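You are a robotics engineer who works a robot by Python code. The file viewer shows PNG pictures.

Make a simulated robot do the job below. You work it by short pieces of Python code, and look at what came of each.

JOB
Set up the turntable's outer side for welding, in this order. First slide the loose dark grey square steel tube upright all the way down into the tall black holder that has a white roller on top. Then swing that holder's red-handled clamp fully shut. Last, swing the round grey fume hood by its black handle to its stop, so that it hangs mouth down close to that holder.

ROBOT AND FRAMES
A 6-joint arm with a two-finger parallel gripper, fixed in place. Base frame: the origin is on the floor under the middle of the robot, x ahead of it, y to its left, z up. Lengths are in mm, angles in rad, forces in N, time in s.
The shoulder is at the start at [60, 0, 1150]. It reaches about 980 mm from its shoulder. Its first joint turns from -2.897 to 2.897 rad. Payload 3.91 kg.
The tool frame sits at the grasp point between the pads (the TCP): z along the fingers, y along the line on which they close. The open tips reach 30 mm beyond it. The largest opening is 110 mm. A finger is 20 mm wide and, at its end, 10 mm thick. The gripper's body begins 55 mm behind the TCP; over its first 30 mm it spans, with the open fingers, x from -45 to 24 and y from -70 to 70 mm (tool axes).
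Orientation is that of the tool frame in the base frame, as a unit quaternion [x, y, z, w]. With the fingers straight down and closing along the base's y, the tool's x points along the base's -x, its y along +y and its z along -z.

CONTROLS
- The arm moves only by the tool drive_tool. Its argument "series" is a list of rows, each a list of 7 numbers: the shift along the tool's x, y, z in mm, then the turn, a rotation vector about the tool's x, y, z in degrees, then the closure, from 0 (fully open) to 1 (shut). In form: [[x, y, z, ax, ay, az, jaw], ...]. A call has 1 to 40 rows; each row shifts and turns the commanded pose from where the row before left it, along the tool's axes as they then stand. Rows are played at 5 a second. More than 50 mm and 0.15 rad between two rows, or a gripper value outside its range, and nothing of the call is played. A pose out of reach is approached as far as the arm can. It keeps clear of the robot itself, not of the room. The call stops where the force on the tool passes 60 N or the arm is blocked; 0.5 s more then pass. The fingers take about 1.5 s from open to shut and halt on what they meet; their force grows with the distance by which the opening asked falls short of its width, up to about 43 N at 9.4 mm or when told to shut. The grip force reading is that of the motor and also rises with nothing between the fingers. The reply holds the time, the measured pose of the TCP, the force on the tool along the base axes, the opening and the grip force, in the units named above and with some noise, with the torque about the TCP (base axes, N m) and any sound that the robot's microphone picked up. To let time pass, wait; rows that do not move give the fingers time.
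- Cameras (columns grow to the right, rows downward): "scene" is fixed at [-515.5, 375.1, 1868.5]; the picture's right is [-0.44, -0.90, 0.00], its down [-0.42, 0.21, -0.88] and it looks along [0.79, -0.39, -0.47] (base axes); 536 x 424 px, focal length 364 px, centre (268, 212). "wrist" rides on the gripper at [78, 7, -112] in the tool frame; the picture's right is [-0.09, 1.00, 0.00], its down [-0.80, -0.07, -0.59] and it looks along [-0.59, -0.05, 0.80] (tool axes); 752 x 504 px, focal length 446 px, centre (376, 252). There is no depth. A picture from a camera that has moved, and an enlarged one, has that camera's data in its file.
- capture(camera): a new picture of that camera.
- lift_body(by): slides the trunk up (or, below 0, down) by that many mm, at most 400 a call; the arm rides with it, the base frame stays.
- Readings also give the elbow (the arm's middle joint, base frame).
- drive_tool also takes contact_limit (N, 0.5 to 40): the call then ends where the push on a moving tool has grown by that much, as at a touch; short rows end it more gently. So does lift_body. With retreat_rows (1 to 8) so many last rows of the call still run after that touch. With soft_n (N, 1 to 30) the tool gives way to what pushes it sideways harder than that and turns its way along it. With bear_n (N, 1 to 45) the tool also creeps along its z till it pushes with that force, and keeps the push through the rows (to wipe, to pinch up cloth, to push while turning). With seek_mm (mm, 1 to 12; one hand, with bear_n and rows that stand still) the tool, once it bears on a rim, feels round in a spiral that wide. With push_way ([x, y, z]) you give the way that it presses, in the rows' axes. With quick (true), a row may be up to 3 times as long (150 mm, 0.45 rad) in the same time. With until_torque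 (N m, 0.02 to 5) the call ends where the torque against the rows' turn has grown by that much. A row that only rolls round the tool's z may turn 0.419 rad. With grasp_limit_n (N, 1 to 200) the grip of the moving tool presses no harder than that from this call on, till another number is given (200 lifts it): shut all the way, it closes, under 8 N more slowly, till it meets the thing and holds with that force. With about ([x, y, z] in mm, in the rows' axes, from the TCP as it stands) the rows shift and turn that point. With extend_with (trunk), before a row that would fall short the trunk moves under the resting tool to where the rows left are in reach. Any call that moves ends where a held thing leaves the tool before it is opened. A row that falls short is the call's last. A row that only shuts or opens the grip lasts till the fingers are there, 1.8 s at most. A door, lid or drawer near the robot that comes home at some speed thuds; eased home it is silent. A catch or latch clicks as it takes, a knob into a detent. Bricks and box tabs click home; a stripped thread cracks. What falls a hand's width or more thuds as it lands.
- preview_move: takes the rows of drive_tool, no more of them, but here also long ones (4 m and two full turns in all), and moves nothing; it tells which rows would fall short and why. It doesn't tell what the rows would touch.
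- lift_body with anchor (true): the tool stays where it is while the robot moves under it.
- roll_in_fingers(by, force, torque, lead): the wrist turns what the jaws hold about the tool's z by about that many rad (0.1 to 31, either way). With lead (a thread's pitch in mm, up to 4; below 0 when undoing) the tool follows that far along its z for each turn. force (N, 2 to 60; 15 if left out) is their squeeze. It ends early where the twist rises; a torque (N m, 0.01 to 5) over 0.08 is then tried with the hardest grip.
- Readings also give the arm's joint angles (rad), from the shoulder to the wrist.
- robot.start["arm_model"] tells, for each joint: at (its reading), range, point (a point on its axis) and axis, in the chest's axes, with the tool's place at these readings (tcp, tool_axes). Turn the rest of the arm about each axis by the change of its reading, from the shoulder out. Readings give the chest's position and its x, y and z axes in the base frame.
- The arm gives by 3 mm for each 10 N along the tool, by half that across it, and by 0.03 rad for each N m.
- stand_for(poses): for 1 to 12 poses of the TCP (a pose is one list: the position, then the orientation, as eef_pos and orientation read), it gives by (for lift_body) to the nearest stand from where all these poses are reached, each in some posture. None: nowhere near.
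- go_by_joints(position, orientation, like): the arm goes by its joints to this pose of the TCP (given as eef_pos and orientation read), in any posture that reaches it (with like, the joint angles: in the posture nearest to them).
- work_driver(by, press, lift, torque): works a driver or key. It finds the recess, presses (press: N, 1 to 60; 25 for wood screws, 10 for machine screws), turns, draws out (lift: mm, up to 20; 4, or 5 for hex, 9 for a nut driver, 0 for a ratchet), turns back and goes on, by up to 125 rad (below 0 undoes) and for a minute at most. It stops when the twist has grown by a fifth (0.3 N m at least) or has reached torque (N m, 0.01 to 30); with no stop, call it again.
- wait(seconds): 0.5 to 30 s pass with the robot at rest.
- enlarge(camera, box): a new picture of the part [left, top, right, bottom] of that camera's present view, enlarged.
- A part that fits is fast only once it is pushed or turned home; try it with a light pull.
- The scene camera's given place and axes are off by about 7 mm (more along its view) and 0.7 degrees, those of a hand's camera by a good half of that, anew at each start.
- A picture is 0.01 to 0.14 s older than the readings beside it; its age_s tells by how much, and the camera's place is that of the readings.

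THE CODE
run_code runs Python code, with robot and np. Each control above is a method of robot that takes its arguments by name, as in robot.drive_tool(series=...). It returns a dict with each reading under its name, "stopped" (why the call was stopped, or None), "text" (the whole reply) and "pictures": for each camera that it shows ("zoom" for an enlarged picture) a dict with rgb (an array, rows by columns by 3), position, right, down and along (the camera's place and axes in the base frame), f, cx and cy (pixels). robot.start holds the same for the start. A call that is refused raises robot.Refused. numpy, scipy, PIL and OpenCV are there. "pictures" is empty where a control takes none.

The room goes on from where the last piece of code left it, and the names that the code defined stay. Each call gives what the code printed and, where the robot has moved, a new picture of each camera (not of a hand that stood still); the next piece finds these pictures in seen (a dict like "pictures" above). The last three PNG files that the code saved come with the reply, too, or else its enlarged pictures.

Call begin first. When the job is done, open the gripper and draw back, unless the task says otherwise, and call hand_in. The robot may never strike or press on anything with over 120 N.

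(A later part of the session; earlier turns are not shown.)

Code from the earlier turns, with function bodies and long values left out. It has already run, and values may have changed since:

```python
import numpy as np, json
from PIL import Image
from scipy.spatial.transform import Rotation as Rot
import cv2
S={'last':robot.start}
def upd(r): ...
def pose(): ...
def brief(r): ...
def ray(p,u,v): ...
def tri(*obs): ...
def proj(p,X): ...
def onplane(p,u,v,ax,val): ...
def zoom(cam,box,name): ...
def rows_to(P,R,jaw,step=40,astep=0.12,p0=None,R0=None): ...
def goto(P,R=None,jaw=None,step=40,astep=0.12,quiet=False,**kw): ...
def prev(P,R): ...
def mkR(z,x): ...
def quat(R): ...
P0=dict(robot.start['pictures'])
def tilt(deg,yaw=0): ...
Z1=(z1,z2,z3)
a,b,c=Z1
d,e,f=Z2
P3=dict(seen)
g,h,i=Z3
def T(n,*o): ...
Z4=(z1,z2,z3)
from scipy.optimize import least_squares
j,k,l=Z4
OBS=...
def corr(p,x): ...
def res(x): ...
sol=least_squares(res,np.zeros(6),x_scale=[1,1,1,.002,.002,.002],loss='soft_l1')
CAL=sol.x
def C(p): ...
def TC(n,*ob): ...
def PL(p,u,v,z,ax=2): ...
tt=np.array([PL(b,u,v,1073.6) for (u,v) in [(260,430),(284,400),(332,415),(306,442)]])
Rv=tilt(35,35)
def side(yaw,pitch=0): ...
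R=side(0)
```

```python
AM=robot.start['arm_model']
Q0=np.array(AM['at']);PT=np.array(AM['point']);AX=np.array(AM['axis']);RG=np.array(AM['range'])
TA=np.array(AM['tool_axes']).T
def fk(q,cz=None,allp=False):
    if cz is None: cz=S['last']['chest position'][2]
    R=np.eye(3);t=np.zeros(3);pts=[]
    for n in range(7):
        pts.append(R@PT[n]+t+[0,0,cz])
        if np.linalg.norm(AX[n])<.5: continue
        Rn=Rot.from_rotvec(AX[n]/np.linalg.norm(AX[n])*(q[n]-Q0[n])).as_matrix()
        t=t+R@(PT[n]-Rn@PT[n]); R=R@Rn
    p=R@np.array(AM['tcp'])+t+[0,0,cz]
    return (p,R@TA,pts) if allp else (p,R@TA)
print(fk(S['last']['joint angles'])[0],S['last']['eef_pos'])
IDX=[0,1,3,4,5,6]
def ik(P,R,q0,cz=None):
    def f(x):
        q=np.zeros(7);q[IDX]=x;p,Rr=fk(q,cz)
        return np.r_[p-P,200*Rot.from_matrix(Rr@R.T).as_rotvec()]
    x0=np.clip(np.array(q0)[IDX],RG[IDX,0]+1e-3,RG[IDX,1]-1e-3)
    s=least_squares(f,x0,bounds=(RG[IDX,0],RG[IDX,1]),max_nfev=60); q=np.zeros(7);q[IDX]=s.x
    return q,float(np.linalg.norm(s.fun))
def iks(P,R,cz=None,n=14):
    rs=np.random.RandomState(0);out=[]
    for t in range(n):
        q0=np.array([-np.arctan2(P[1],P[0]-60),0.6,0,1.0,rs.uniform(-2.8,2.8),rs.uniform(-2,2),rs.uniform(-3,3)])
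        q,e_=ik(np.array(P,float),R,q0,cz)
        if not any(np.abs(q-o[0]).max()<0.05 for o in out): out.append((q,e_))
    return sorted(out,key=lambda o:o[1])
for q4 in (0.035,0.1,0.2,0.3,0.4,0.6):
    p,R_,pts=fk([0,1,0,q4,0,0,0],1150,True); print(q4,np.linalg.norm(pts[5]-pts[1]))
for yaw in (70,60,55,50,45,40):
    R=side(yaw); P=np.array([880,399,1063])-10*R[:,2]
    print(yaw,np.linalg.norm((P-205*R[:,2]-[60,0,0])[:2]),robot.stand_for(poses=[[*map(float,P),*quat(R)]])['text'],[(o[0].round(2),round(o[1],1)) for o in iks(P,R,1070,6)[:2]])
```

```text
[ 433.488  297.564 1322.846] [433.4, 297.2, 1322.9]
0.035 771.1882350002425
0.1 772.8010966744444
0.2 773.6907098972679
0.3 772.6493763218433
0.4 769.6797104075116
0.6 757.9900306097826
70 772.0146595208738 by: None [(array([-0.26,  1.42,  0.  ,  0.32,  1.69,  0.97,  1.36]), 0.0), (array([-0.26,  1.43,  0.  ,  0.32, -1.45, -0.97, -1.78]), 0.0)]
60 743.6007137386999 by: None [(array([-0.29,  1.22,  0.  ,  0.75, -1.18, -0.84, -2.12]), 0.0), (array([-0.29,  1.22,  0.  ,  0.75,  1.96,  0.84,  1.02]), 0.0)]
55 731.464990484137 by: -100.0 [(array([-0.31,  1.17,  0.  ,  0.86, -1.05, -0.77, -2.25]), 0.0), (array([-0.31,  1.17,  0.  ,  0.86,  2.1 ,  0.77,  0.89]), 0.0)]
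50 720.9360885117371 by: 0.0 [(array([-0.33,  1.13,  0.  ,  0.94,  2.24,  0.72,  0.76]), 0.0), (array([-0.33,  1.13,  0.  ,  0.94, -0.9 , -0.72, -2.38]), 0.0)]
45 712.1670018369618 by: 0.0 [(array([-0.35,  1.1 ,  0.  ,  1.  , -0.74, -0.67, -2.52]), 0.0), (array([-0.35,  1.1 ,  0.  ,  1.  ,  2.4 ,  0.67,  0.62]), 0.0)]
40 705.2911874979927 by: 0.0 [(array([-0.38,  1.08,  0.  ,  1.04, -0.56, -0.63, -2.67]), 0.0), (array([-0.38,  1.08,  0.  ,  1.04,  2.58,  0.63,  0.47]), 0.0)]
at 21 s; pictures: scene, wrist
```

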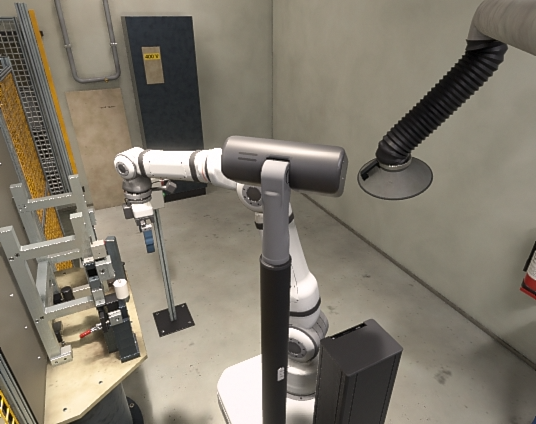

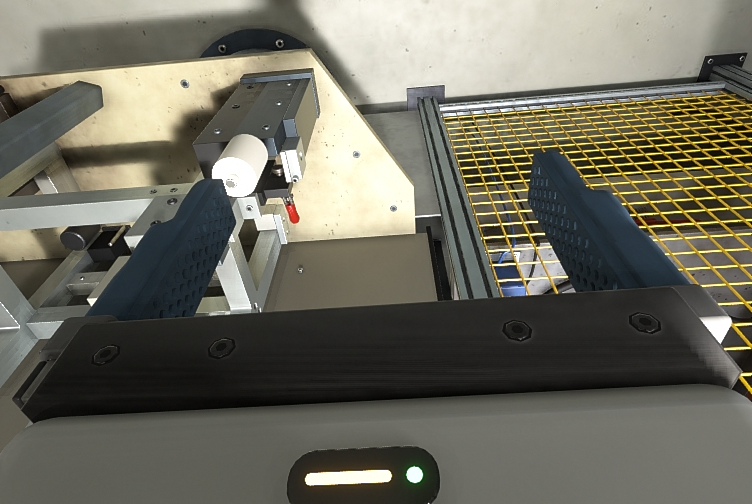

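```python
r=goto([520,220,1330],tilt(10,40),quiet=True)
prev([730,270,1230],tilt(22,40))
r=goto([730,270,1230],tilt(22,40))
p=robot.capture(camera='wrist')['pictures']['wrist']; P5=p
u,v=proj(C(p),[880,399,1073]); print(u,v)
Z5=zoom('wrist',[u-63,v-42,u+63,v+42],'a.png')
```

```text
every row is in reach
{'stopped': None, 'time_s': 24.5, 'eef_pos': [732.4, 266.3, 1232.8], 'orientation': [-0.335, 0.923, 0.063, 0.177], 'wrist_force': [0.1, 0.3, 0.2], 'ft_torque': [0.0, 0.01, 0.01], 'opening': 110.2, 'grasp_force': 0.1, 'joint angles': [-0.34, 0.674, 0.0, 1.038, 0.143, 1.073, -0.403], 'elbow': [322.2, 92.2, 1439.5]}
  err [ 2.4 -3.7  2.8] [-0.317  0.174 -0.129]
396.9250080842245 205.57965710265955
at 24 s; pictures: scene, wrist, a.png
```

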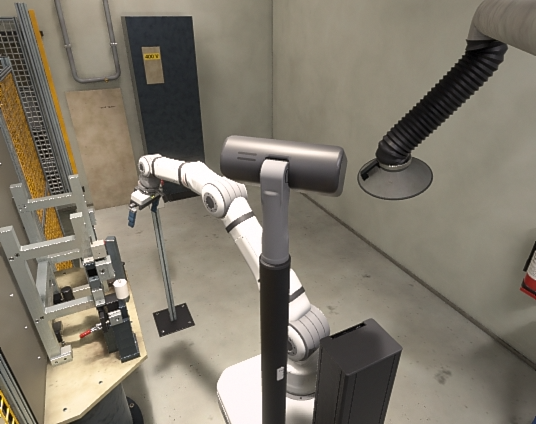

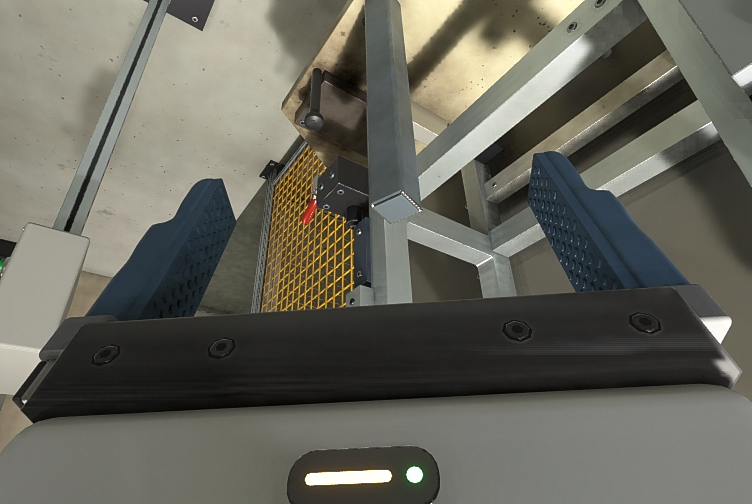

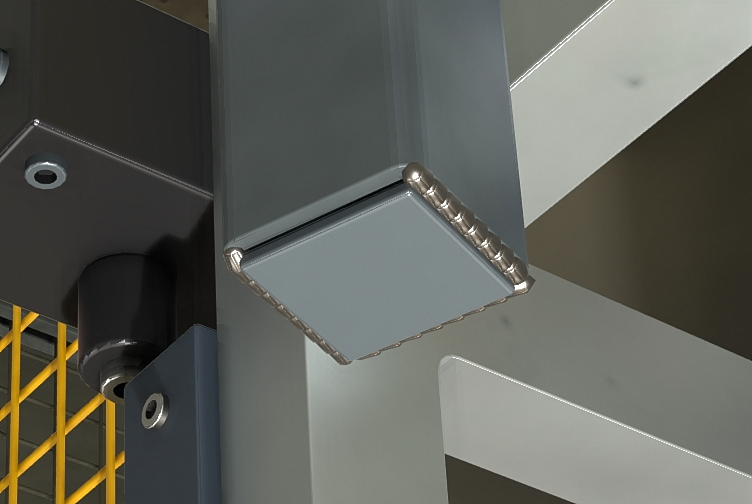

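```python
TC('cap near',(Z5,409,191),(b,286,407))
TC('cap -y',(Z5,241,268),(b,265,431))
TC('cap +y',(Z5,516,292),(b,326,418))
cc=np.array([PL(Z5,u,v,1075) for u,v in [(409,191),(241,268),(352,360),(516,292)]]);print(cc,cc.mean(0))
for n in range(4):
    w=cc[n]-cc[n-1];print(np.linalg.norm(w).round(1),np.degrees(np.arctan2(w[1],w[0])).round(1))
cc=np.array([PL(Z5,u,v,1071) for u,v in [(412,160),(221,250),(348,366),(537,284)]]);print(cc,cc.mean(0))
for n in range(4):
    w=cc[n]-cc[n-1];print(np.linalg.norm(w).round(1),np.degrees(np.arctan2(w[1],w[0])).round(1))
TC('far post corner',(Z5,452,356),(Z1[1],345,395))
def sided(yaw,pitch=0):
    y=np.radians(yaw);p=np.radians(pitch)
    return mkR([np.cos(y)*np.cos(p),np.sin(y)*np.cos(p),-np.sin(p)],[-np.cos(y)*np.sin(p),-np.sin(y)*np.sin(p),-np.cos(p)])
for P,R in [([720,200,1200],sided(50,30)),([790,230,1100],sided(65,0)),([876,390,1063],sided(65,0)),([561,436,1330],sided(0,0)),([561,436,1100],sided(0,0))]:
    print(P,[(o[0].round(2),round(o[1],1)) for o in iks(P,R,1100,8)[:3]])
```

```text
cap near [ 863.2  390.8 1075. ] [0.6, 0.6]
cap -y [ 891.7  381.7 1074.1] [0.7, 0.7]
cap +y [ 871.3  417.3 1076.9] [0.7, 0.7]
[[ 863.9  391.5 1075. ]
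 [ 891.6  381.6 1075. ]
 [ 901.5  409.7 1075. ]
 [ 874.   419.9 1075. ]] [ 882.75   400.675 1075.   ]
30.1 -109.6
29.4 -19.7
29.8 70.6
29.3 159.6
[[ 861.9  390.8 1071. ]
 [ 893.9  379.7 1071. ]
 [ 907.5  413.7 1071. ]
 [ 874.6  425.  1071. ]] [ 884.475  402.3   1071.   ]
36.5 -110.4
33.9 -19.1
36.6 68.2
34.8 161.0
far post corner [ 914.6  444.2 1039.4] [11.1, 11.1]
[720, 200, 1200] [(array([-0.12,  0.44,  0.  ,  1.62,  1.34,  0.66, -1.72]), 0.0), (array([-0.12,  0.44,  0.  ,  1.62, -1.8 , -0.66,  1.42]), 0.0), (array([-0.31,  0.36,  0.  ,  1.81,  2.86,  0.14,  3.  ]), 98.6)]
[790, 230, 1100] [(array([-0.07,  0.92,  0.  ,  1.37, -1.22, -1.2 ,  0.79]), 0.0), (array([-0.07,  0.92,  0.  ,  1.37,  1.92,  1.2 , -2.35]), 0.0), (array([-0.19,  0.82,  0.  ,  1.71,  2.52,  1.15,  3.  ]), 131.9)]
[876, 390, 1063] [(array([-0.27,  1.33,  0.  ,  0.59, -1.28, -0.91,  1.11]), 0.0), (array([-0.27,  1.33,  0.  ,  0.6 ,  1.86,  0.91, -2.03]), 0.0), (array([-0.43,  1.09,  0.  ,  1.15,  2.86,  0.72,  3.  ]), 130.3)]
[561, 436, 1330] [(array([-0.97,  0.37,  0.  ,  1.66, -1.86,  1.04,  2.11]), 0.0), (array([-0.97,  0.37,  0.  ,  1.66,  1.28, -1.04, -1.03]), 0.0), (array([-0.61,  0.2 ,  0.  ,  1.87,  2.86,  0.48,  3.  ]), 172.6)]
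[561, 436, 1100] [(array([-0.97,  0.7 ,  0.  ,  1.84,  1.06, -1.25, -0.52]), 0.0), (array([-0.97,  0.7 ,  0.  ,  1.84, -2.08,  1.25,  2.62]), 0.0), (array([-0.56,  0.61,  0.  ,  2.07,  2.86,  1.16,  3.  ]), 177.8)]
at 24 s; pictures: none, as the robot has not moved
```

```python
r=goto([640,100,1280],tilt(25,10),quiet=True)
prev([740,100,1200],sided(8,0))
r=goto([740,100,1200],sided(8,0),astep=0.1)
r=upd(robot.lift_body(by=-85,anchor=True)); brief(r); print(r['chest position'])
```

```text
every row is in reach
{'stopped': None, 'time_s': 28.8, 'eef_pos': [739.0, 99.5, 1203.7], 'orientation': [-0.053, 0.705, 0.048, 0.706], 'wrist_force': [0.3, 0.4, 0.8], 'ft_torque': [-0.03, 0.04, 0.01], 'opening': 110.2, 'grasp_force': 0.0, 'joint angles': [-0.148, 0.522, 0.0, 1.988, 0.007, -0.939, -0.012], 'elbow': [286.6, 32.6, 1478.8]}
  err [-1.  -0.5  3.7] [-0.398 -0.109  0.189]
{'stopped': None, 'time_s': 30.6, 'eef_pos': [739.0, 101.1, 1201.3], 'orientation': [-0.053, 0.705, 0.048, 0.705], 'wrist_force': [0.9, -0.1, -0.8], 'ft_torque': [0.01, -0.05, -0.03], 'opening': 110.2, 'grasp_force': 0.0, 'joint angles': [-0.148, 0.38, 0.0, 1.932, 0.009, -0.742, -0.014], 'elbow': [244.3, 27.0, 1425.2]}
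[0.6, -0.2, 1066.9]
at 31 s; pictures: scene, wrist
```

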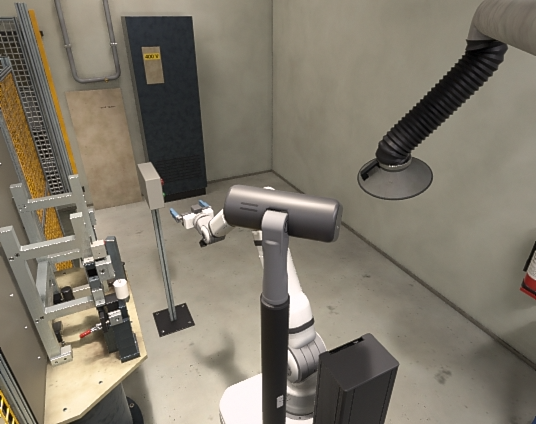

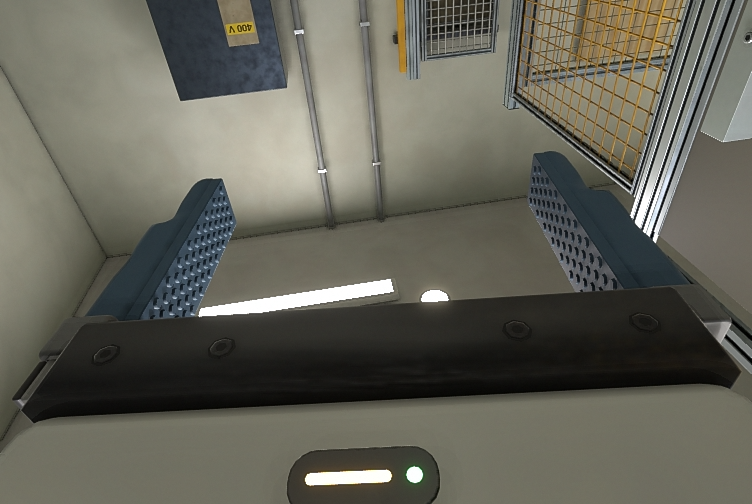

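```python
TUBE=np.array([882.5,400.5,1060.])
R=sided(66); pre=TUBE-120*R[:,2]
prev(pre,R)
r=goto(pre,R,astep=0.1)
for yaw in (70,68,66,64,62):
    for back in (10,15):
        R=sided(yaw); print(yaw,back,end=' '); prev(TUBE-back*R[:,2],R)
```

```text
every row is in reach
{'stopped': None, 'time_s': 33.2, 'eef_pos': [833.6, 290.1, 1060.3], 'orientation': [-0.386, 0.592, 0.385, 0.593], 'wrist_force': [-0.3, -0.8, -0.1], 'ft_torque': [-0.01, -0.04, 0.01], 'opening': 110.2, 'grasp_force': 0.0, 'joint angles': [-0.148, 1.063, 0.0, 1.08, -1.241, -1.105, 0.918], 'elbow': [424.7, 53.7, 1229.0]}
  err [-0.092 -0.775  0.3  ] [-0.024 -0.112  0.099]
70 10 every row is in reach
70 15 every row is in reach
68 10 every row is in reach
68 15 every row is in reach
66 10 every row is in reach
66 15 every row is in reach
64 10 every row is in reach
64 15 every row is in reach
62 10 every row is in reach
62 15 every row is in reach
at 33 s; pictures: scene, wrist
```

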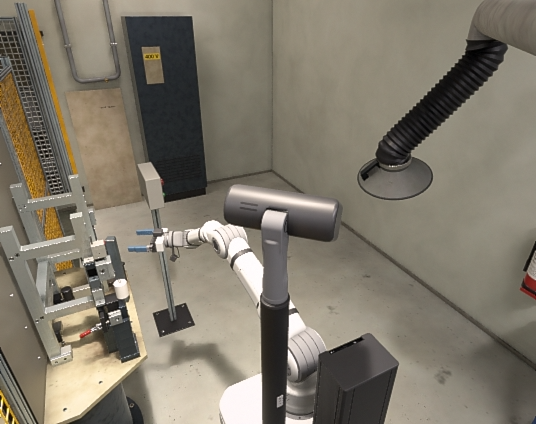

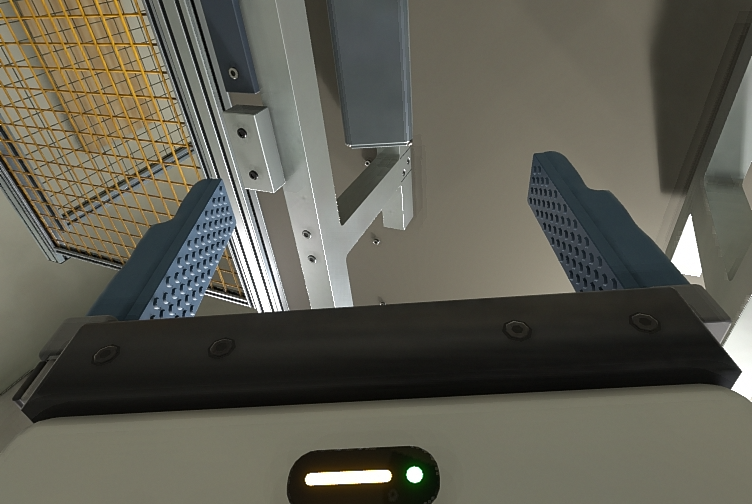

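```python
P6=dict(seen)
Z6=zoom('wrist',[315,100,441,184],'a.png')
def draw(p,pts,name,col=(255,0,0),cal=True):
    im=p['rgb'].copy()
    for X in pts:
        u,v=proj(C(p) if cal else p,X); cv2.drawMarker(im,(int(round(u)),int(round(v))),col,cv2.MARKER_CROSS,12,1)
    Image.fromarray(im).save(name)
ex=np.array([np.cos(np.radians(70.3)),np.sin(np.radians(70.3)),0]);ey=np.array([-ex[1],ex[0],0])
draw(Z6,[np.array([882.5,400.5,zz])+s1*19*ex+s2*19*ey for s1 in(-1,1) for s2 in (-1,1) for zz in (1071,1050)],'a.png')
```

```text
at 33 s; pictures: a.png
```

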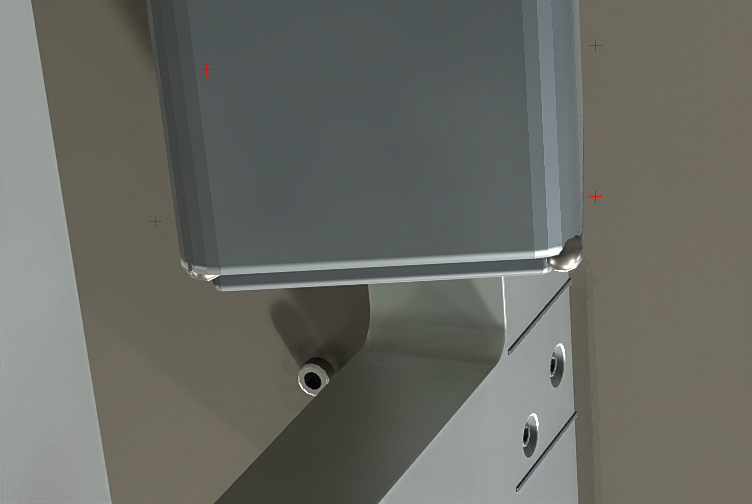

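```python
TUBE=np.array([882.3,400.5,1065.])
R=sided(69)
r=goto(TUBE-70*R[:,2],R,quiet=True)
r=goto(TUBE-11*R[:,2],R,step=10,contact_limit=6)
r=upd(robot.wait(seconds=0.5)); brief(r)
print(TUBE-11*R[:,2])
```

```text
{'stopped': None, 'time_s': 37.6, 'eef_pos': [880.0, 388.6, 1064.7], 'orientation': [-0.4, 0.584, 0.401, 0.582], 'wrist_force': [-0.2, 1.0, 0.0], 'ft_torque': [0.0, -0.01, 0.02], 'opening': 110.2, 'grasp_force': 0.1, 'joint angles': [-0.26, 1.431, 0.0, 0.293, -1.461, -0.951, 1.386], 'elbow': [449.7, 103.2, 1085.7]}
  err [ 1.642 -1.631 -0.3  ] [-0.025  0.179 -0.025]
{'stopped': None, 'time_s': 38.2, 'eef_pos': [880.2, 388.7, 1064.7], 'orientation': [-0.4, 0.584, 0.401, 0.582], 'wrist_force': [0.2, 0.2, 0.4], 'ft_torque': [0.0, 0.04, 0.0], 'opening': 110.2, 'grasp_force': 0.0, 'joint angles': [-0.26, 1.436, 0.0, 0.284, -1.466, -0.949, 1.393], 'elbow': [446.2, 100.6, 1084.7]}
[ 878.358  390.231 1065.   ]
at 38 s; pictures: scene, wrist
```

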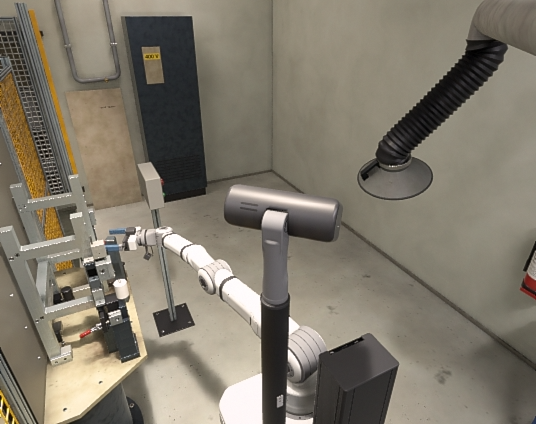

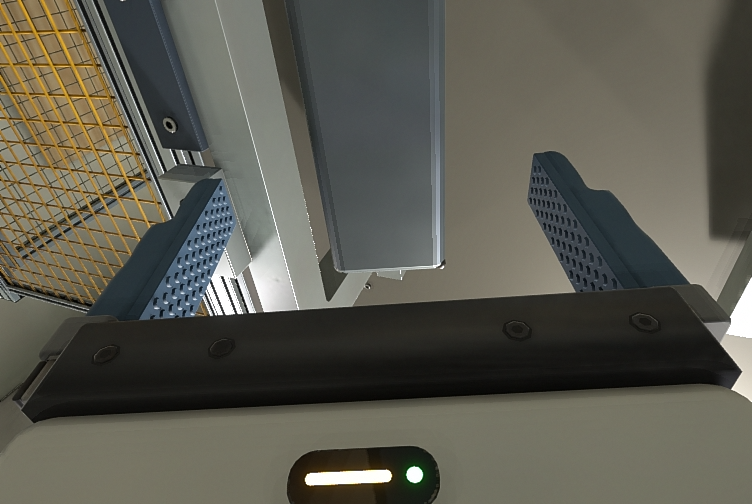

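```python
P7=dict(seen); w=C(P7['wrist']); p,R=pose()
def tool_pt(w,u,v,zt,ax=2):
    p,R=pose(); o,dd=ray(w,u,v); o=R.T@(o-p); dd=R.T@dd; return (o+dd*(zt-o[ax])/dd[ax]).round(1)
for uv in [(222,180),(236,222),(533,155),(528,202)]: print('tip',tool_pt(w,*uv,30),tool_pt(P7['wrist'],*uv,30))
print('tube in tool',R.T@(np.array([882.3,400.5,1075])-p))
for uv in [(335,270),(445,266),(284,0),(445,0)]: print('tube',tool_pt(w,*uv,-2),tool_pt(P7['wrist'],*uv,-2))
```

```text
tip [  6.4 -58.1  30. ] [  9.5 -54.3  30. ]
tip [-11.8 -58.   30. ] [ -8.  -54.3  30. ]
tip [ 5.9 54.1 30. ] [ 9.2 52.7 30. ]
tip [-13.2  54.4  30. ] [-9.  53.1 30. ]
tube in tool [-10.312   2.302  11.752]
tube [-13.9 -17.1  -2. ] [ -8.7 -14.7  -2. ]
tube [-15.6  19.1  -2. ] [-10.2  19.3  -2. ]
tube [ 64.6 -17.2  -2. ] [ 65.2 -14.9  -2. ]
tube [61.3 19.  -2. ] [62.1 19.3 -2. ]
at 38 s; pictures: none, as the robot has not moved
```

```python
r=upd(robot.drive_tool(series=[[0,2.5,0,0,0,0,0.3],[0,0,0,0,0,0,0.5],[0,0,0,0,0,0,0.58],[0,0,0,0,0,0,0.58]])); brief(r)
w=robot.capture(camera='wrist')['pictures']['wrist']; Image.fromarray(w['rgb']).save('a.png')
r=upd(robot.drive_tool(series=[[0,0,0,0,0,0,j_] for j_ in (0.62,0.65,0.68,0.71,0.75,0.8,1,1,1)])); brief(r); S['jaw']=1.0
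```

```text
{'stopped': None, 'time_s': 39.7, 'eef_pos': [879.4, 391.6, 1065.6], 'orientation': [-0.399, 0.585, 0.402, 0.58], 'wrist_force': [0.4, -0.1, 0.2], 'ft_torque': [0.0, 0.01, -0.03], 'opening': 46.3, 'grasp_force': 0.1, 'joint angles': [-0.262, 1.396, 0.0, 0.365, -1.436, -0.953, 1.342], 'elbow': [448.3, 102.3, 1101.1]}
{'stopped': None, 'time_s': 42.8, 'eef_pos': [879.2, 391.5, 1065.5], 'orientation': [-0.4, 0.585, 0.401, 0.581], 'wrist_force': [-0.4, 0.3, 1.3], 'ft_torque': [-0.07, -0.01, 0.0], 'opening': 35.0, 'grasp_force': 34.7, 'joint angles': [-0.262, 1.401, 0.0, 0.353, -1.442, -0.953, 1.349], 'elbow': [446.1, 100.4, 1096.6]}
at 43 s; pictures: scene, wrist, a.png
```

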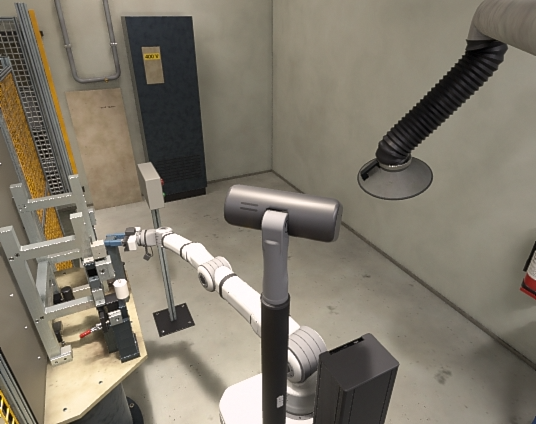

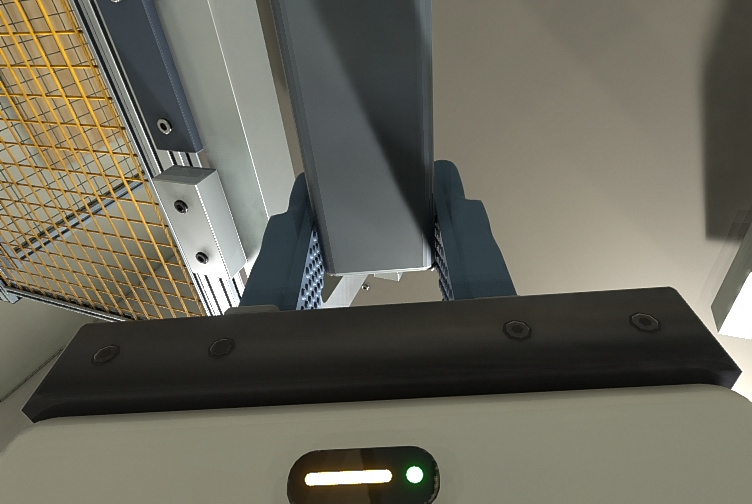

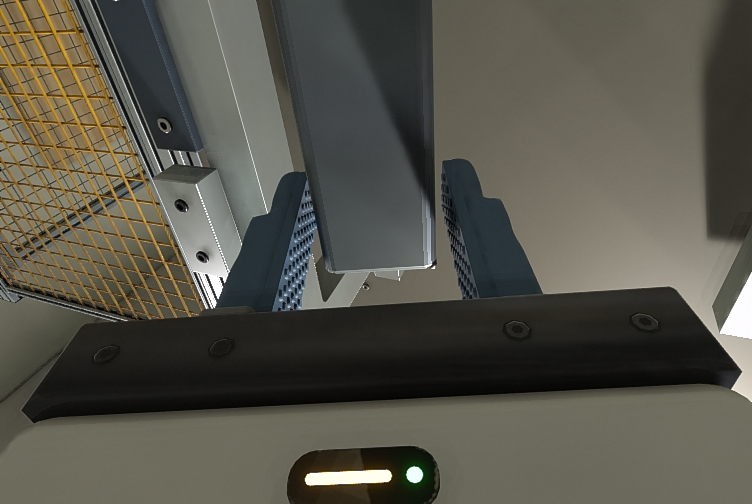

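```python
GR=pose()
r=upd(robot.wait(seconds=0.5)); brief(r)
r=upd(robot.lift_body(by=25,contact_limit=30)); brief(r)
r=upd(robot.wait(seconds=1)); brief(r)
z=zoom('scene',[70,210,170,310],'a.png')
```

```text
{'stopped': None, 'time_s': 43.3, 'eef_pos': [879.2, 391.5, 1065.5], 'orientation': [-0.4, 0.585, 0.401, 0.581], 'wrist_force': [-0.1, -0.3, 2.0], 'ft_torque': [0.0, -0.04, 0.0], 'opening': 35.0, 'grasp_force': 34.6, 'joint angles': [-0.262, 1.401, 0.0, 0.353, -1.442, -0.953, 1.349], 'elbow': [446.1, 100.4, 1096.6]}
{'stopped': None, 'time_s': 45.6, 'eef_pos': [879.4, 391.9, 1088.5], 'orientation': [-0.4, 0.586, 0.401, 0.58], 'wrist_force': [-0.3, -0.2, -8.5], 'ft_torque': [-0.06, 0.05, 0.01], 'opening': 35.0, 'grasp_force': 34.3, 'joint angles': [-0.262, 1.395, 0.0, 0.36, -1.443, -0.953, 1.353], 'elbow': [448.1, 102.6, 1119.0]}
{'stopped': None, 'time_s': 46.6, 'eef_pos': [879.6, 392.0, 1088.3], 'orientation': [-0.4, 0.586, 0.401, 0.58], 'wrist_force': [-0.5, -0.3, -8.9], 'ft_torque': [-0.04, 0.01, 0.0], 'opening': 35.0, 'grasp_force': 34.5, 'joint angles': [-0.262, 1.395, 0.0, 0.36, -1.443, -0.953, 1.353], 'elbow': [448.1, 102.6, 1119.0]}
at 47 s; pictures: scene, wrist, a.png
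```

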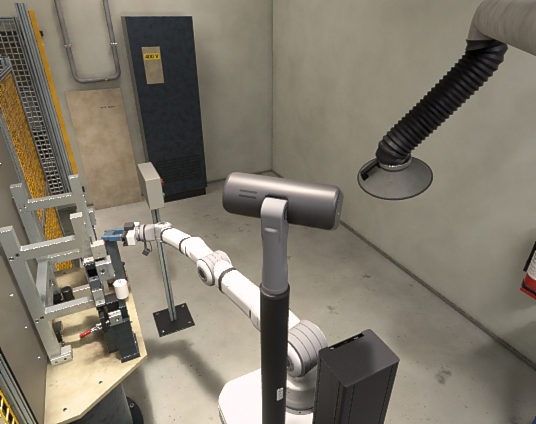

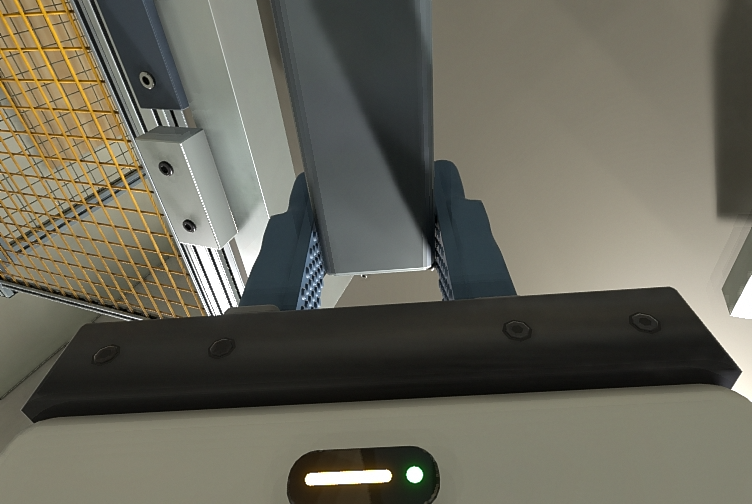

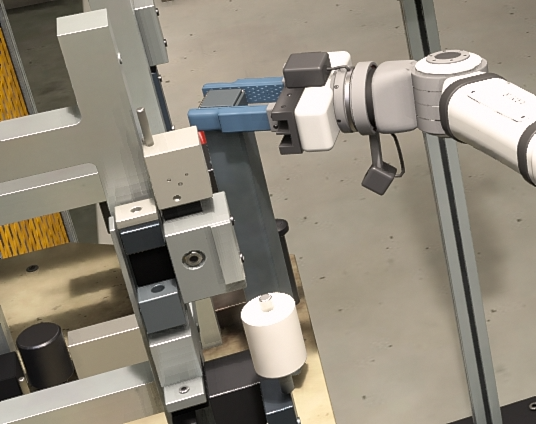

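```python
pg,Rg=GR
TB=Rg.T@(np.array([882.3,400.5,747])-pg); TAX=Rg.T@np.array([0,0,1.]); print(TB,TAX)
p,R=pose()
r=goto(p+[-50,-25,25],R,step=10,quiet=True)
r=upd(robot.lift_body(by=70)); 
p,R=pose()
r=goto([790,340,1300],sided(60),step=20,astep=0.04,quiet=True)
prev([540,300,1430],sided(0))
r=goto([680,290,1430],sided(35),step=20,astep=0.05,quiet=True)
r=goto([530,310,1430],sided(0),step=20,astep=0.05)
```

```text
[318.459  -1.056  10.743] [-1.     0.004 -0.004]
every row is in reach
{'stopped': None, 'time_s': 58.2, 'eef_pos': [528.9, 311.0, 1429.6], 'orientation': [-0.003, 0.707, 0.001, 0.707], 'wrist_force': [0.4, -0.7, -8.3], 'ft_torque': [0.02, 0.04, -0.03], 'opening': 35.0, 'grasp_force': 34.5, 'joint angles': [-0.864, 0.049, 0.0, 1.981, 1.203, -0.942, -0.991], 'elbow': [96.4, 40.6, 1557.0]}
  err [-1.1  1.  -0.4] [-0.162  0.     0.324]
at 58 s; pictures: scene, wrist
```

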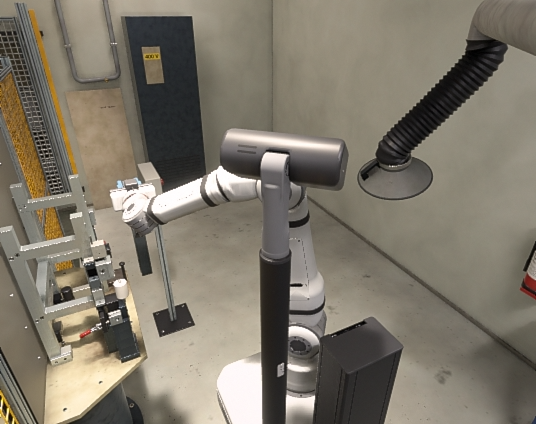

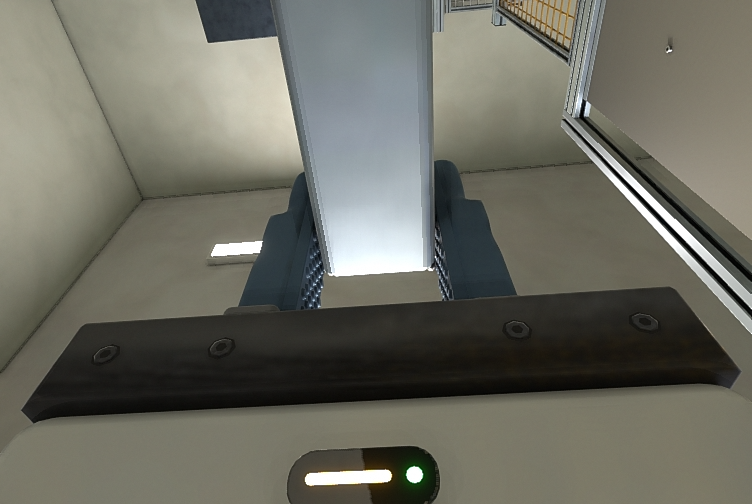

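```python
TB=np.array([318.5,0,10.5])
def fine(P,R,n=3,tol=0.6,**kw):
    for t in range(n):
        p,Rn=pose()
        if np.linalg.norm(p-P)<tol and np.linalg.norm(Rot.from_matrix(Rn@R.T).as_rotvec())<0.003: break
        rows=rows_to(P,R,S['jaw'],step=10); r=upd(robot.drive_tool(series=rows,**kw))
        if r['stopped']: print('STOP',r['stopped']); break
        r=upd(robot.wait(seconds=0.5))
    p,Rn=pose(); print('fine err',p-P,np.degrees(Rot.from_matrix(Rn@R.T).as_rotvec()),S['last']['wrist_force'])
R=sided(0)
goto([545,437.5,1425],R,step=15,quiet=True)
fine(np.array([560.8,437.5,1420]),R)
p,Rn=pose(); print('bottom',p+Rn@TB)
# scene camera calibration
SOBS=[(Z1[2],289,285,[570.8,396.3,1087.7]),(Z1[2],208,240,[605.7,439.7,1116.2]),(Z1[2],149,75,[634.8,450.8,1240.1]),(Z1[2],198,385,[593.8,471.4,1003.4]),(Z1[2],245,87,[882.5,400.5,1076])]
for q,u,v,X in SOBS: print((np.array([u,v])-proj(q,X))/q['f'])
SOFF=np.mean([(np.array([u,v])-proj(q,X))/q['f'] for q,u,v,X in SOBS],0)
def sproj(q,X): return proj(q,X)+SOFF*q['f']
def sdraw(q,pts,name):
    im=q['rgb'].copy()
    for X in pts:
        u,v=sproj(q,X); cv2.drawMarker(im,(int(round(u)),int(round(v))),(255,0,0),cv2.MARKER_CROSS,8,1)
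    Image.fromarray(im).save(name)
def tubecorners():
    p,Rn=pose(); return [p+Rn@(TB+[0,s1*17.5,s2*17.5]) for s1 in (-1,1) for s2 in (-1,1)]
z=zoom('scene',[65,250,155,325],'a.png'); sdraw(z,tubecorners(),'a.png')
```

```text
fine err [-0.7 -0.4 -1.1] [-0.243  0.162 -0.081] [-0.1, -0.5, -9.0]
bottom [ 569.698  435.734 1100.374]
[ 0.003 -0.001]
[ 0.001 -0.002]
[ 0.002 -0.003]
[ 0.002 -0.003]
[ 0.004 -0.002]
at 64 s; pictures: scene, wrist, a.png
```

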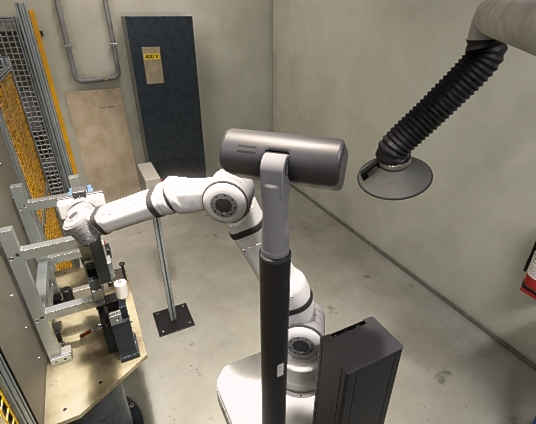

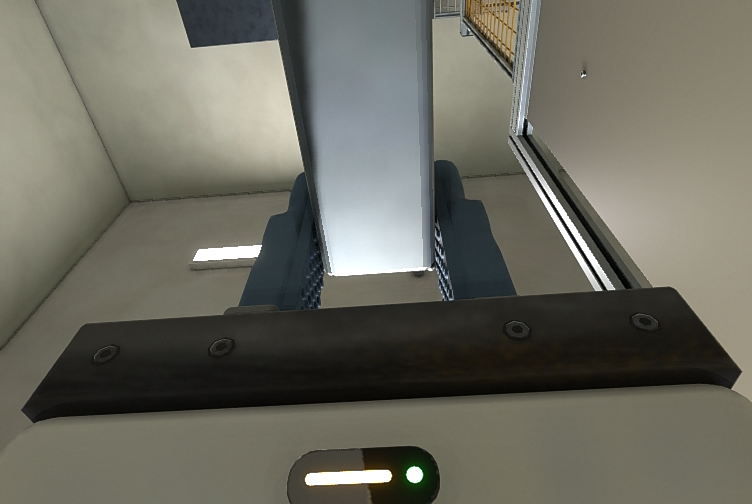

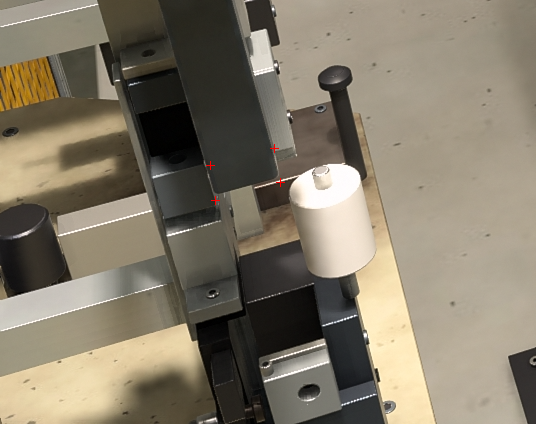

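```python
def dmove(d,step=10,rot=None,**kw):
    p,Rn=pose(); d=np.array(d,float); n=int(max(1,np.ceil(np.linalg.norm(d)/step)))
    rv=[0,0,0] if rot is None else list(Rn.T@np.array(rot,float)/n)
    rows=[[*map(float,Rn.T@d/n),*map(float,rv),S['jaw']]]*n
    r=upd(robot.drive_tool(series=rows,**kw)); brief(r); return r
r=dmove([0,1.5,0],rot=[0.15,0,0])
r=dmove([0,0,-90],contact_limit=4)
r=upd(robot.wait(seconds=2)); brief(r)
p,Rn=pose(); print('bottom',p+Rn@TB)
z=zoom('scene',[65,265,155,340],'a.png'); sdraw(z,tubecorners()+[[550.5,415.6,991],[592,415.6,991],[592,455.4,991],[549.3,453.5,975]],'b.png')
```

```text
{'stopped': None, 'time_s': 64.8, 'eef_pos': [559.9, 437.7, 1419.3], 'orientation': [-0.002, 0.708, -0.002, 0.706], 'wrist_force': [0.1, -0.1, -7.6], 'ft_torque': [0.02, 0.06, -0.02], 'opening': 35.0, 'grasp_force': 34.6, 'joint angles': [-0.979, 0.344, 0.0, 1.613, 1.326, -1.03, -1.121], 'elbow': [153.4, 142.9, 1519.5]}
{'stopped': None, 'time_s': 68.9, 'eef_pos': [560.2, 440.7, 1329.3], 'orientation': [-0.001, 0.708, -0.002, 0.706], 'wrist_force': [0.3, 0.6, -8.2], 'ft_torque': [0.02, 0.07, 0.0], 'opening': 35.0, 'grasp_force': 35.2, 'joint angles': [-0.981, 0.435, 0.0, 1.737, 1.213, -1.094, -0.888], 'elbow': [173.8, 166.7, 1507.9]}
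{'stopped': None, 'time_s': 70.9, 'eef_pos': [560.1, 440.8, 1329.6], 'orientation': [-0.001, 0.708, -0.002, 0.706], 'wrist_force': [-0.1, -1.1, -8.3], 'ft_torque': [-0.01, 0.06, -0.03], 'opening': 35.0, 'grasp_force': 34.2, 'joint angles': [-0.981, 0.435, 0.0, 1.737, 1.213, -1.093, -0.888], 'elbow': [173.8, 166.7, 1507.9]}
bottom [ 569.698  439.434 1011.074]
at 71 s; pictures: scene, wrist, a.png, b.png
```

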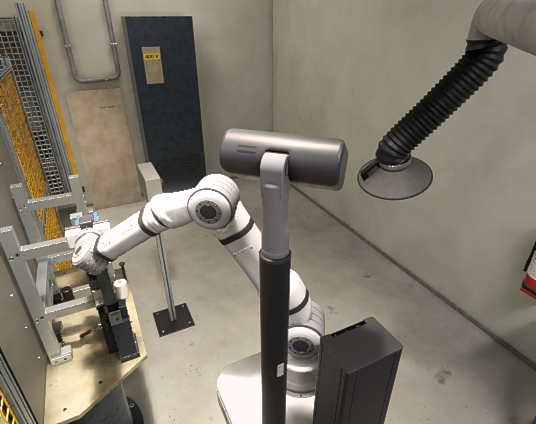

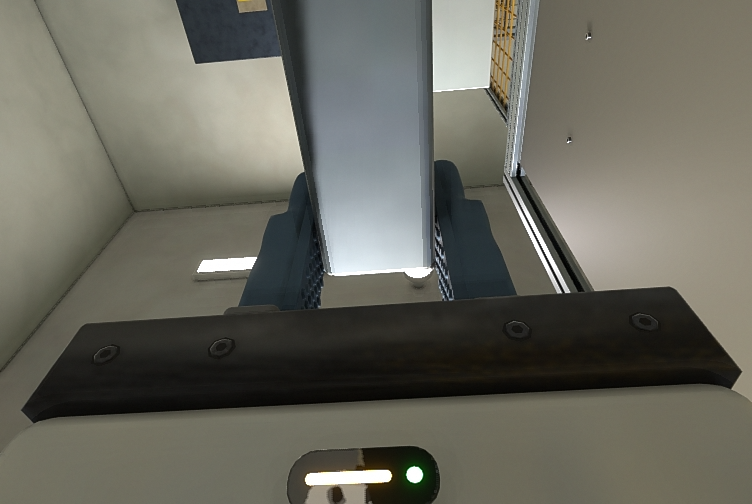

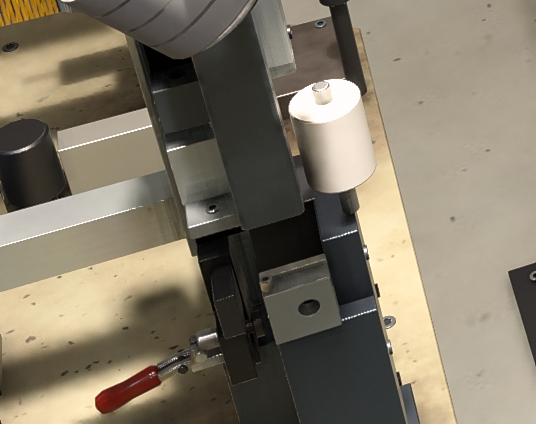

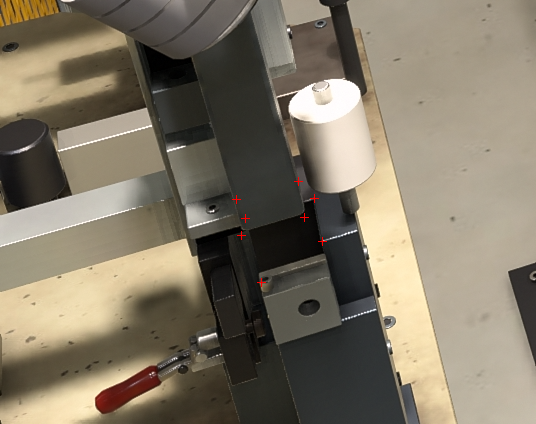

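```python
def bottom():
    p,Rn=pose(); return p+Rn@TB
r=dmove([0.5,-4.5,0],step=3); r=upd(robot.wait(seconds=0.6)); print(bottom())
r=dmove([0,0,-15],step=4,contact_limit=4); print(bottom())
if not r['stopped']:
    r=dmove([0,0,-35],step=4,contact_limit=4); print(bottom())
r=upd(robot.wait(seconds=1)); brief(r)
z=zoom('scene',[65,265,155,340],'a.png')
```

```text
{'stopped': None, 'time_s': 71.6, 'eef_pos': [559.6, 435.5, 1329.4], 'orientation': [-0.001, 0.708, -0.002, 0.706], 'wrist_force': [1.0, -0.7, -7.9], 'ft_torque': [0.09, 0.08, 0.01], 'opening': 35.0, 'grasp_force': 34.6, 'joint angles': [-0.976, 0.426, 0.0, 1.752, 1.204, -1.093, -0.876], 'elbow': [172.9, 164.7, 1508.0]}
[ 569.498  433.634 1010.174]
{'stopped': None, 'time_s': 73.4, 'eef_pos': [558.8, 436.7, 1314.2], 'orientation': [-0.001, 0.708, -0.002, 0.706], 'wrist_force': [0.3, -0.1, -8.4], 'ft_torque': [0.0, 0.05, -0.02], 'opening': 35.0, 'grasp_force': 34.8, 'joint angles': [-0.977, 0.445, 0.0, 1.766, 1.19, -1.107, -0.843], 'elbow': [178.0, 169.5, 1503.7]}
[568.398 435.334 995.674]
{'stopped': "stopped in row 6: the force on the tool changed by as much as was asked; the commanded pose now lies on the row's line, as far along as the tool got", 'time_s': 75.2, 'eef_pos': [559.9, 436.3, 1297.3], 'orientation': [0.0, 0.708, -0.002, 0.706], 'wrist_force': [0.7, 0.0, -6.1], 'ft_torque': [0.05, 0.01, -0.01], 'opening': 35.0, 'grasp_force': 34.7, 'joint angles': [-0.977, 0.468, 0.0, 1.785, 1.173, -1.121, -0.801], 'elbow': [179.5, 177.7, 1499.8]}
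[569.498 435.371 978.773]
{'stopped': None, 'time_s': 76.2, 'eef_pos': [559.9, 436.3, 1297.3], 'orientation': [0.0, 0.709, -0.003, 0.706], 'wrist_force': [-0.8, 0.3, -6.9], 'ft_torque': [0.06, 0.06, 0.01], 'opening': 35.0, 'grasp_force': 34.7, 'joint angles': [-0.977, 0.468, 0.0, 1.785, 1.173, -1.121, -0.801], 'elbow': [179.5, 177.7, 1499.8]}
at 76 s; pictures: scene, wrist, a.png
```

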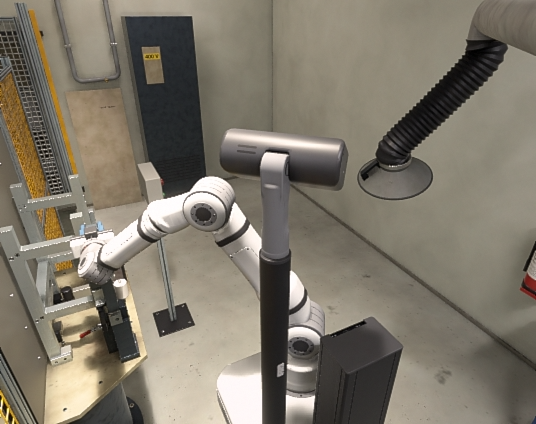

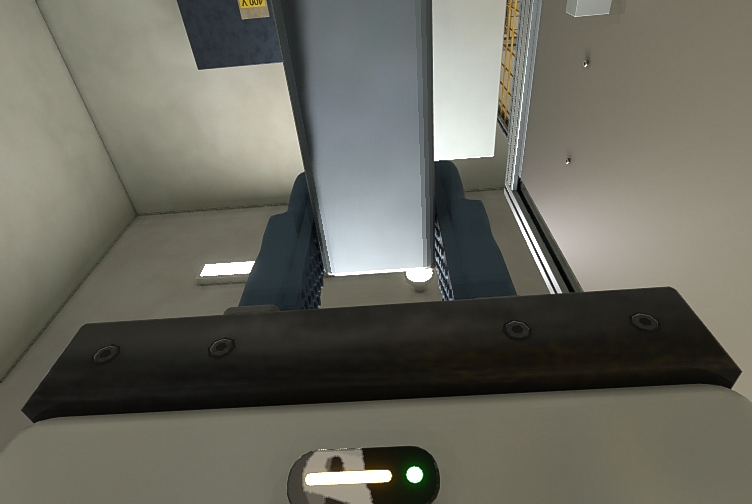

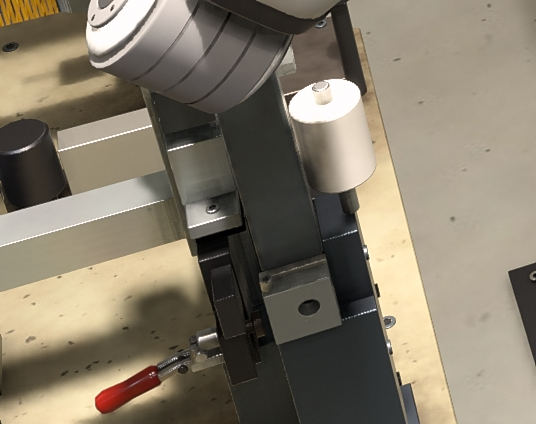

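```python
r=dmove([0,0,3],step=3)
r=dmove([3,0,0],step=1.5,contact_limit=3); print(bottom())
r=dmove([0,0,-30],step=3,contact_limit=4); print(bottom())
r=upd(robot.wait(seconds=1)); brief(r)
z=zoom('scene',[65,265,155,340],'a.png')
```

```text
{'stopped': None, 'time_s': 76.7, 'eef_pos': [559.6, 435.5, 1300.2], 'orientation': [0.0, 0.708, -0.001, 0.706], 'wrist_force': [0.2, -0.4, -7.8], 'ft_torque': [0.01, 0.07, -0.01], 'opening': 35.0, 'grasp_force': 34.4, 'joint angles': [-0.976, 0.463, 0.0, 1.782, 1.175, -1.117, -0.806], 'elbow': [179.6, 177.9, 1499.7]}
{'stopped': None, 'time_s': 77.5, 'eef_pos': [564.2, 435.6, 1300.9], 'orientation': [-0.001, 0.708, -0.002, 0.706], 'wrist_force': [0.6, -0.6, -9.4], 'ft_torque': [0.0, 0.05, 0.03], 'opening': 35.0, 'grasp_force': 34.7, 'joint angles': [-0.97, 0.468, 0.0, 1.772, 1.171, -1.112, -0.812], 'elbow': [182.8, 174.5, 1504.6]}
[573.798 434.234 982.374]
{'stopped': None, 'time_s': 80.0, 'eef_pos': [562.7, 434.0, 1269.0], 'orientation': [0.0, 0.708, -0.002, 0.706], 'wrist_force': [0.0, -0.4, -8.7], 'ft_torque': [0.18, 0.01, -0.02], 'opening': 35.0, 'grasp_force': 34.3, 'joint angles': [-0.972, 0.508, 0.0, 1.805, 1.141, -1.141, -0.737], 'elbow': [182.7, 188.7, 1493.4]}
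[572.298 433.071 950.473]
{'stopped': None, 'time_s': 81.0, 'eef_pos': [562.6, 434.1, 1269.1], 'orientation': [0.0, 0.708, -0.001, 0.706], 'wrist_force': [0.0, 0.2, -7.8], 'ft_torque': [0.11, 0.09, 0.04], 'opening': 35.0, 'grasp_force': 34.8, 'joint angles': [-0.972, 0.508, 0.0, 1.805, 1.141, -1.141, -0.737], 'elbow': [182.7, 188.7, 1493.4]}
at 81 s; pictures: scene, wrist, a.png
```

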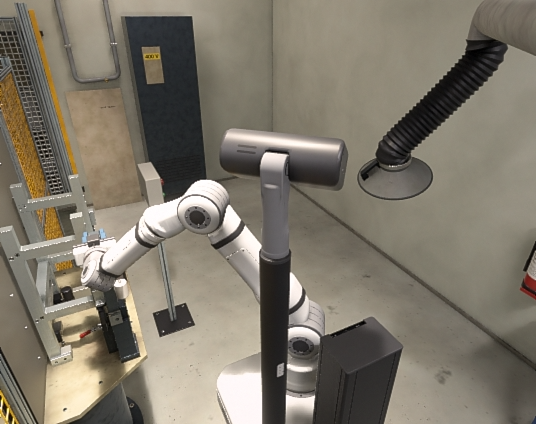

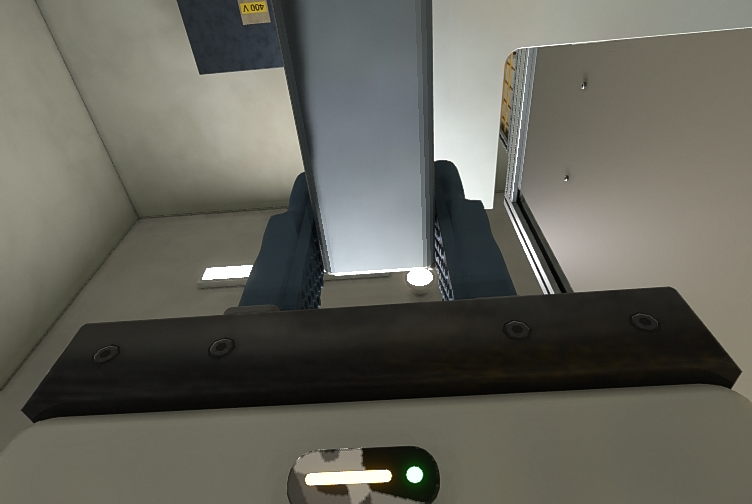

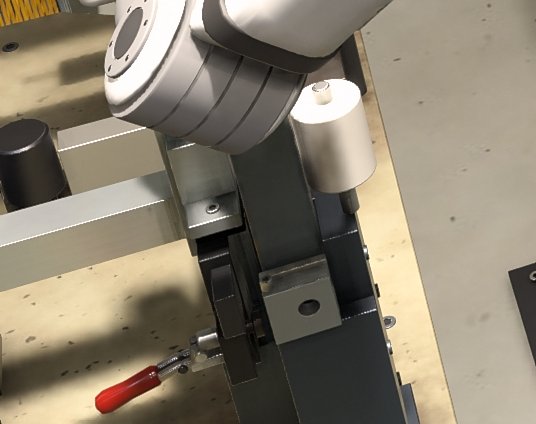

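```python
for zt in (1220,1170,1125):
    p,Rn=pose()
    r=dmove([np.clip(562.5-p[0],-2,2)*0.7,np.clip(436.2-p[1],-2,2)*0.7,zt-p[2]],step=5,contact_limit=5); print(bottom())
    if r['stopped']: break
r=upd(robot.wait(seconds=1)); brief(r)
z=zoom('scene',[50,240,170,360],'a.png')
```

```text
{'stopped': None, 'time_s': 83.5, 'eef_pos': [562.8, 436.1, 1219.2], 'orientation': [-0.001, 0.708, -0.002, 0.706], 'wrist_force': [0.1, 0.0, -8.2], 'ft_torque': [0.01, 0.05, 0.03], 'opening': 35.0, 'grasp_force': 35.1, 'joint angles': [-0.972, 0.592, 0.0, 1.826, 1.101, -1.187, -0.637], 'elbow': [204.3, 206.7, 1472.7]}
[572.398 434.734 900.674]
{'stopped': None, 'time_s': 86.0, 'eef_pos': [562.6, 436.0, 1170.7], 'orientation': [-0.001, 0.708, -0.002, 0.706], 'wrist_force': [-0.1, 0.1, -8.0], 'ft_torque': [0.05, 0.05, 0.02], 'opening': 35.0, 'grasp_force': 35.5, 'joint angles': [-0.972, 0.675, 0.0, 1.836, 1.07, -1.232, -0.546], 'elbow': [215.7, 230.9, 1450.1]}
[572.198 434.634 852.174]
{'stopped': None, 'time_s': 88.6, 'eef_pos': [563.0, 437.4, 1126.6], 'orientation': [-0.001, 0.708, -0.003, 0.706], 'wrist_force': [-0.5, 0.5, -7.7], 'ft_torque': [-0.01, 0.09, -0.01], 'opening': 35.0, 'grasp_force': 34.7, 'joint angles': [-0.974, 0.763, 0.0, 1.834, 1.047, -1.274, -0.469], 'elbow': [228.9, 252.1, 1424.8]}
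[572.596 435.57  808.077]
{'stopped': None, 'time_s': 89.6, 'eef_pos': [563.0, 437.3, 1126.6], 'orientation': [-0.001, 0.708, -0.002, 0.706], 'wrist_force': [0.3, 0.6, -8.2], 'ft_torque': [-0.01, 0.09, 0.0], 'opening': 35.0, 'grasp_force': 35.0, 'joint angles': [-0.974, 0.763, 0.0, 1.834, 1.047, -1.274, -0.469], 'elbow': [228.9, 252.1, 1424.8]}
at 90 s; pictures: scene, wrist, a.png
```

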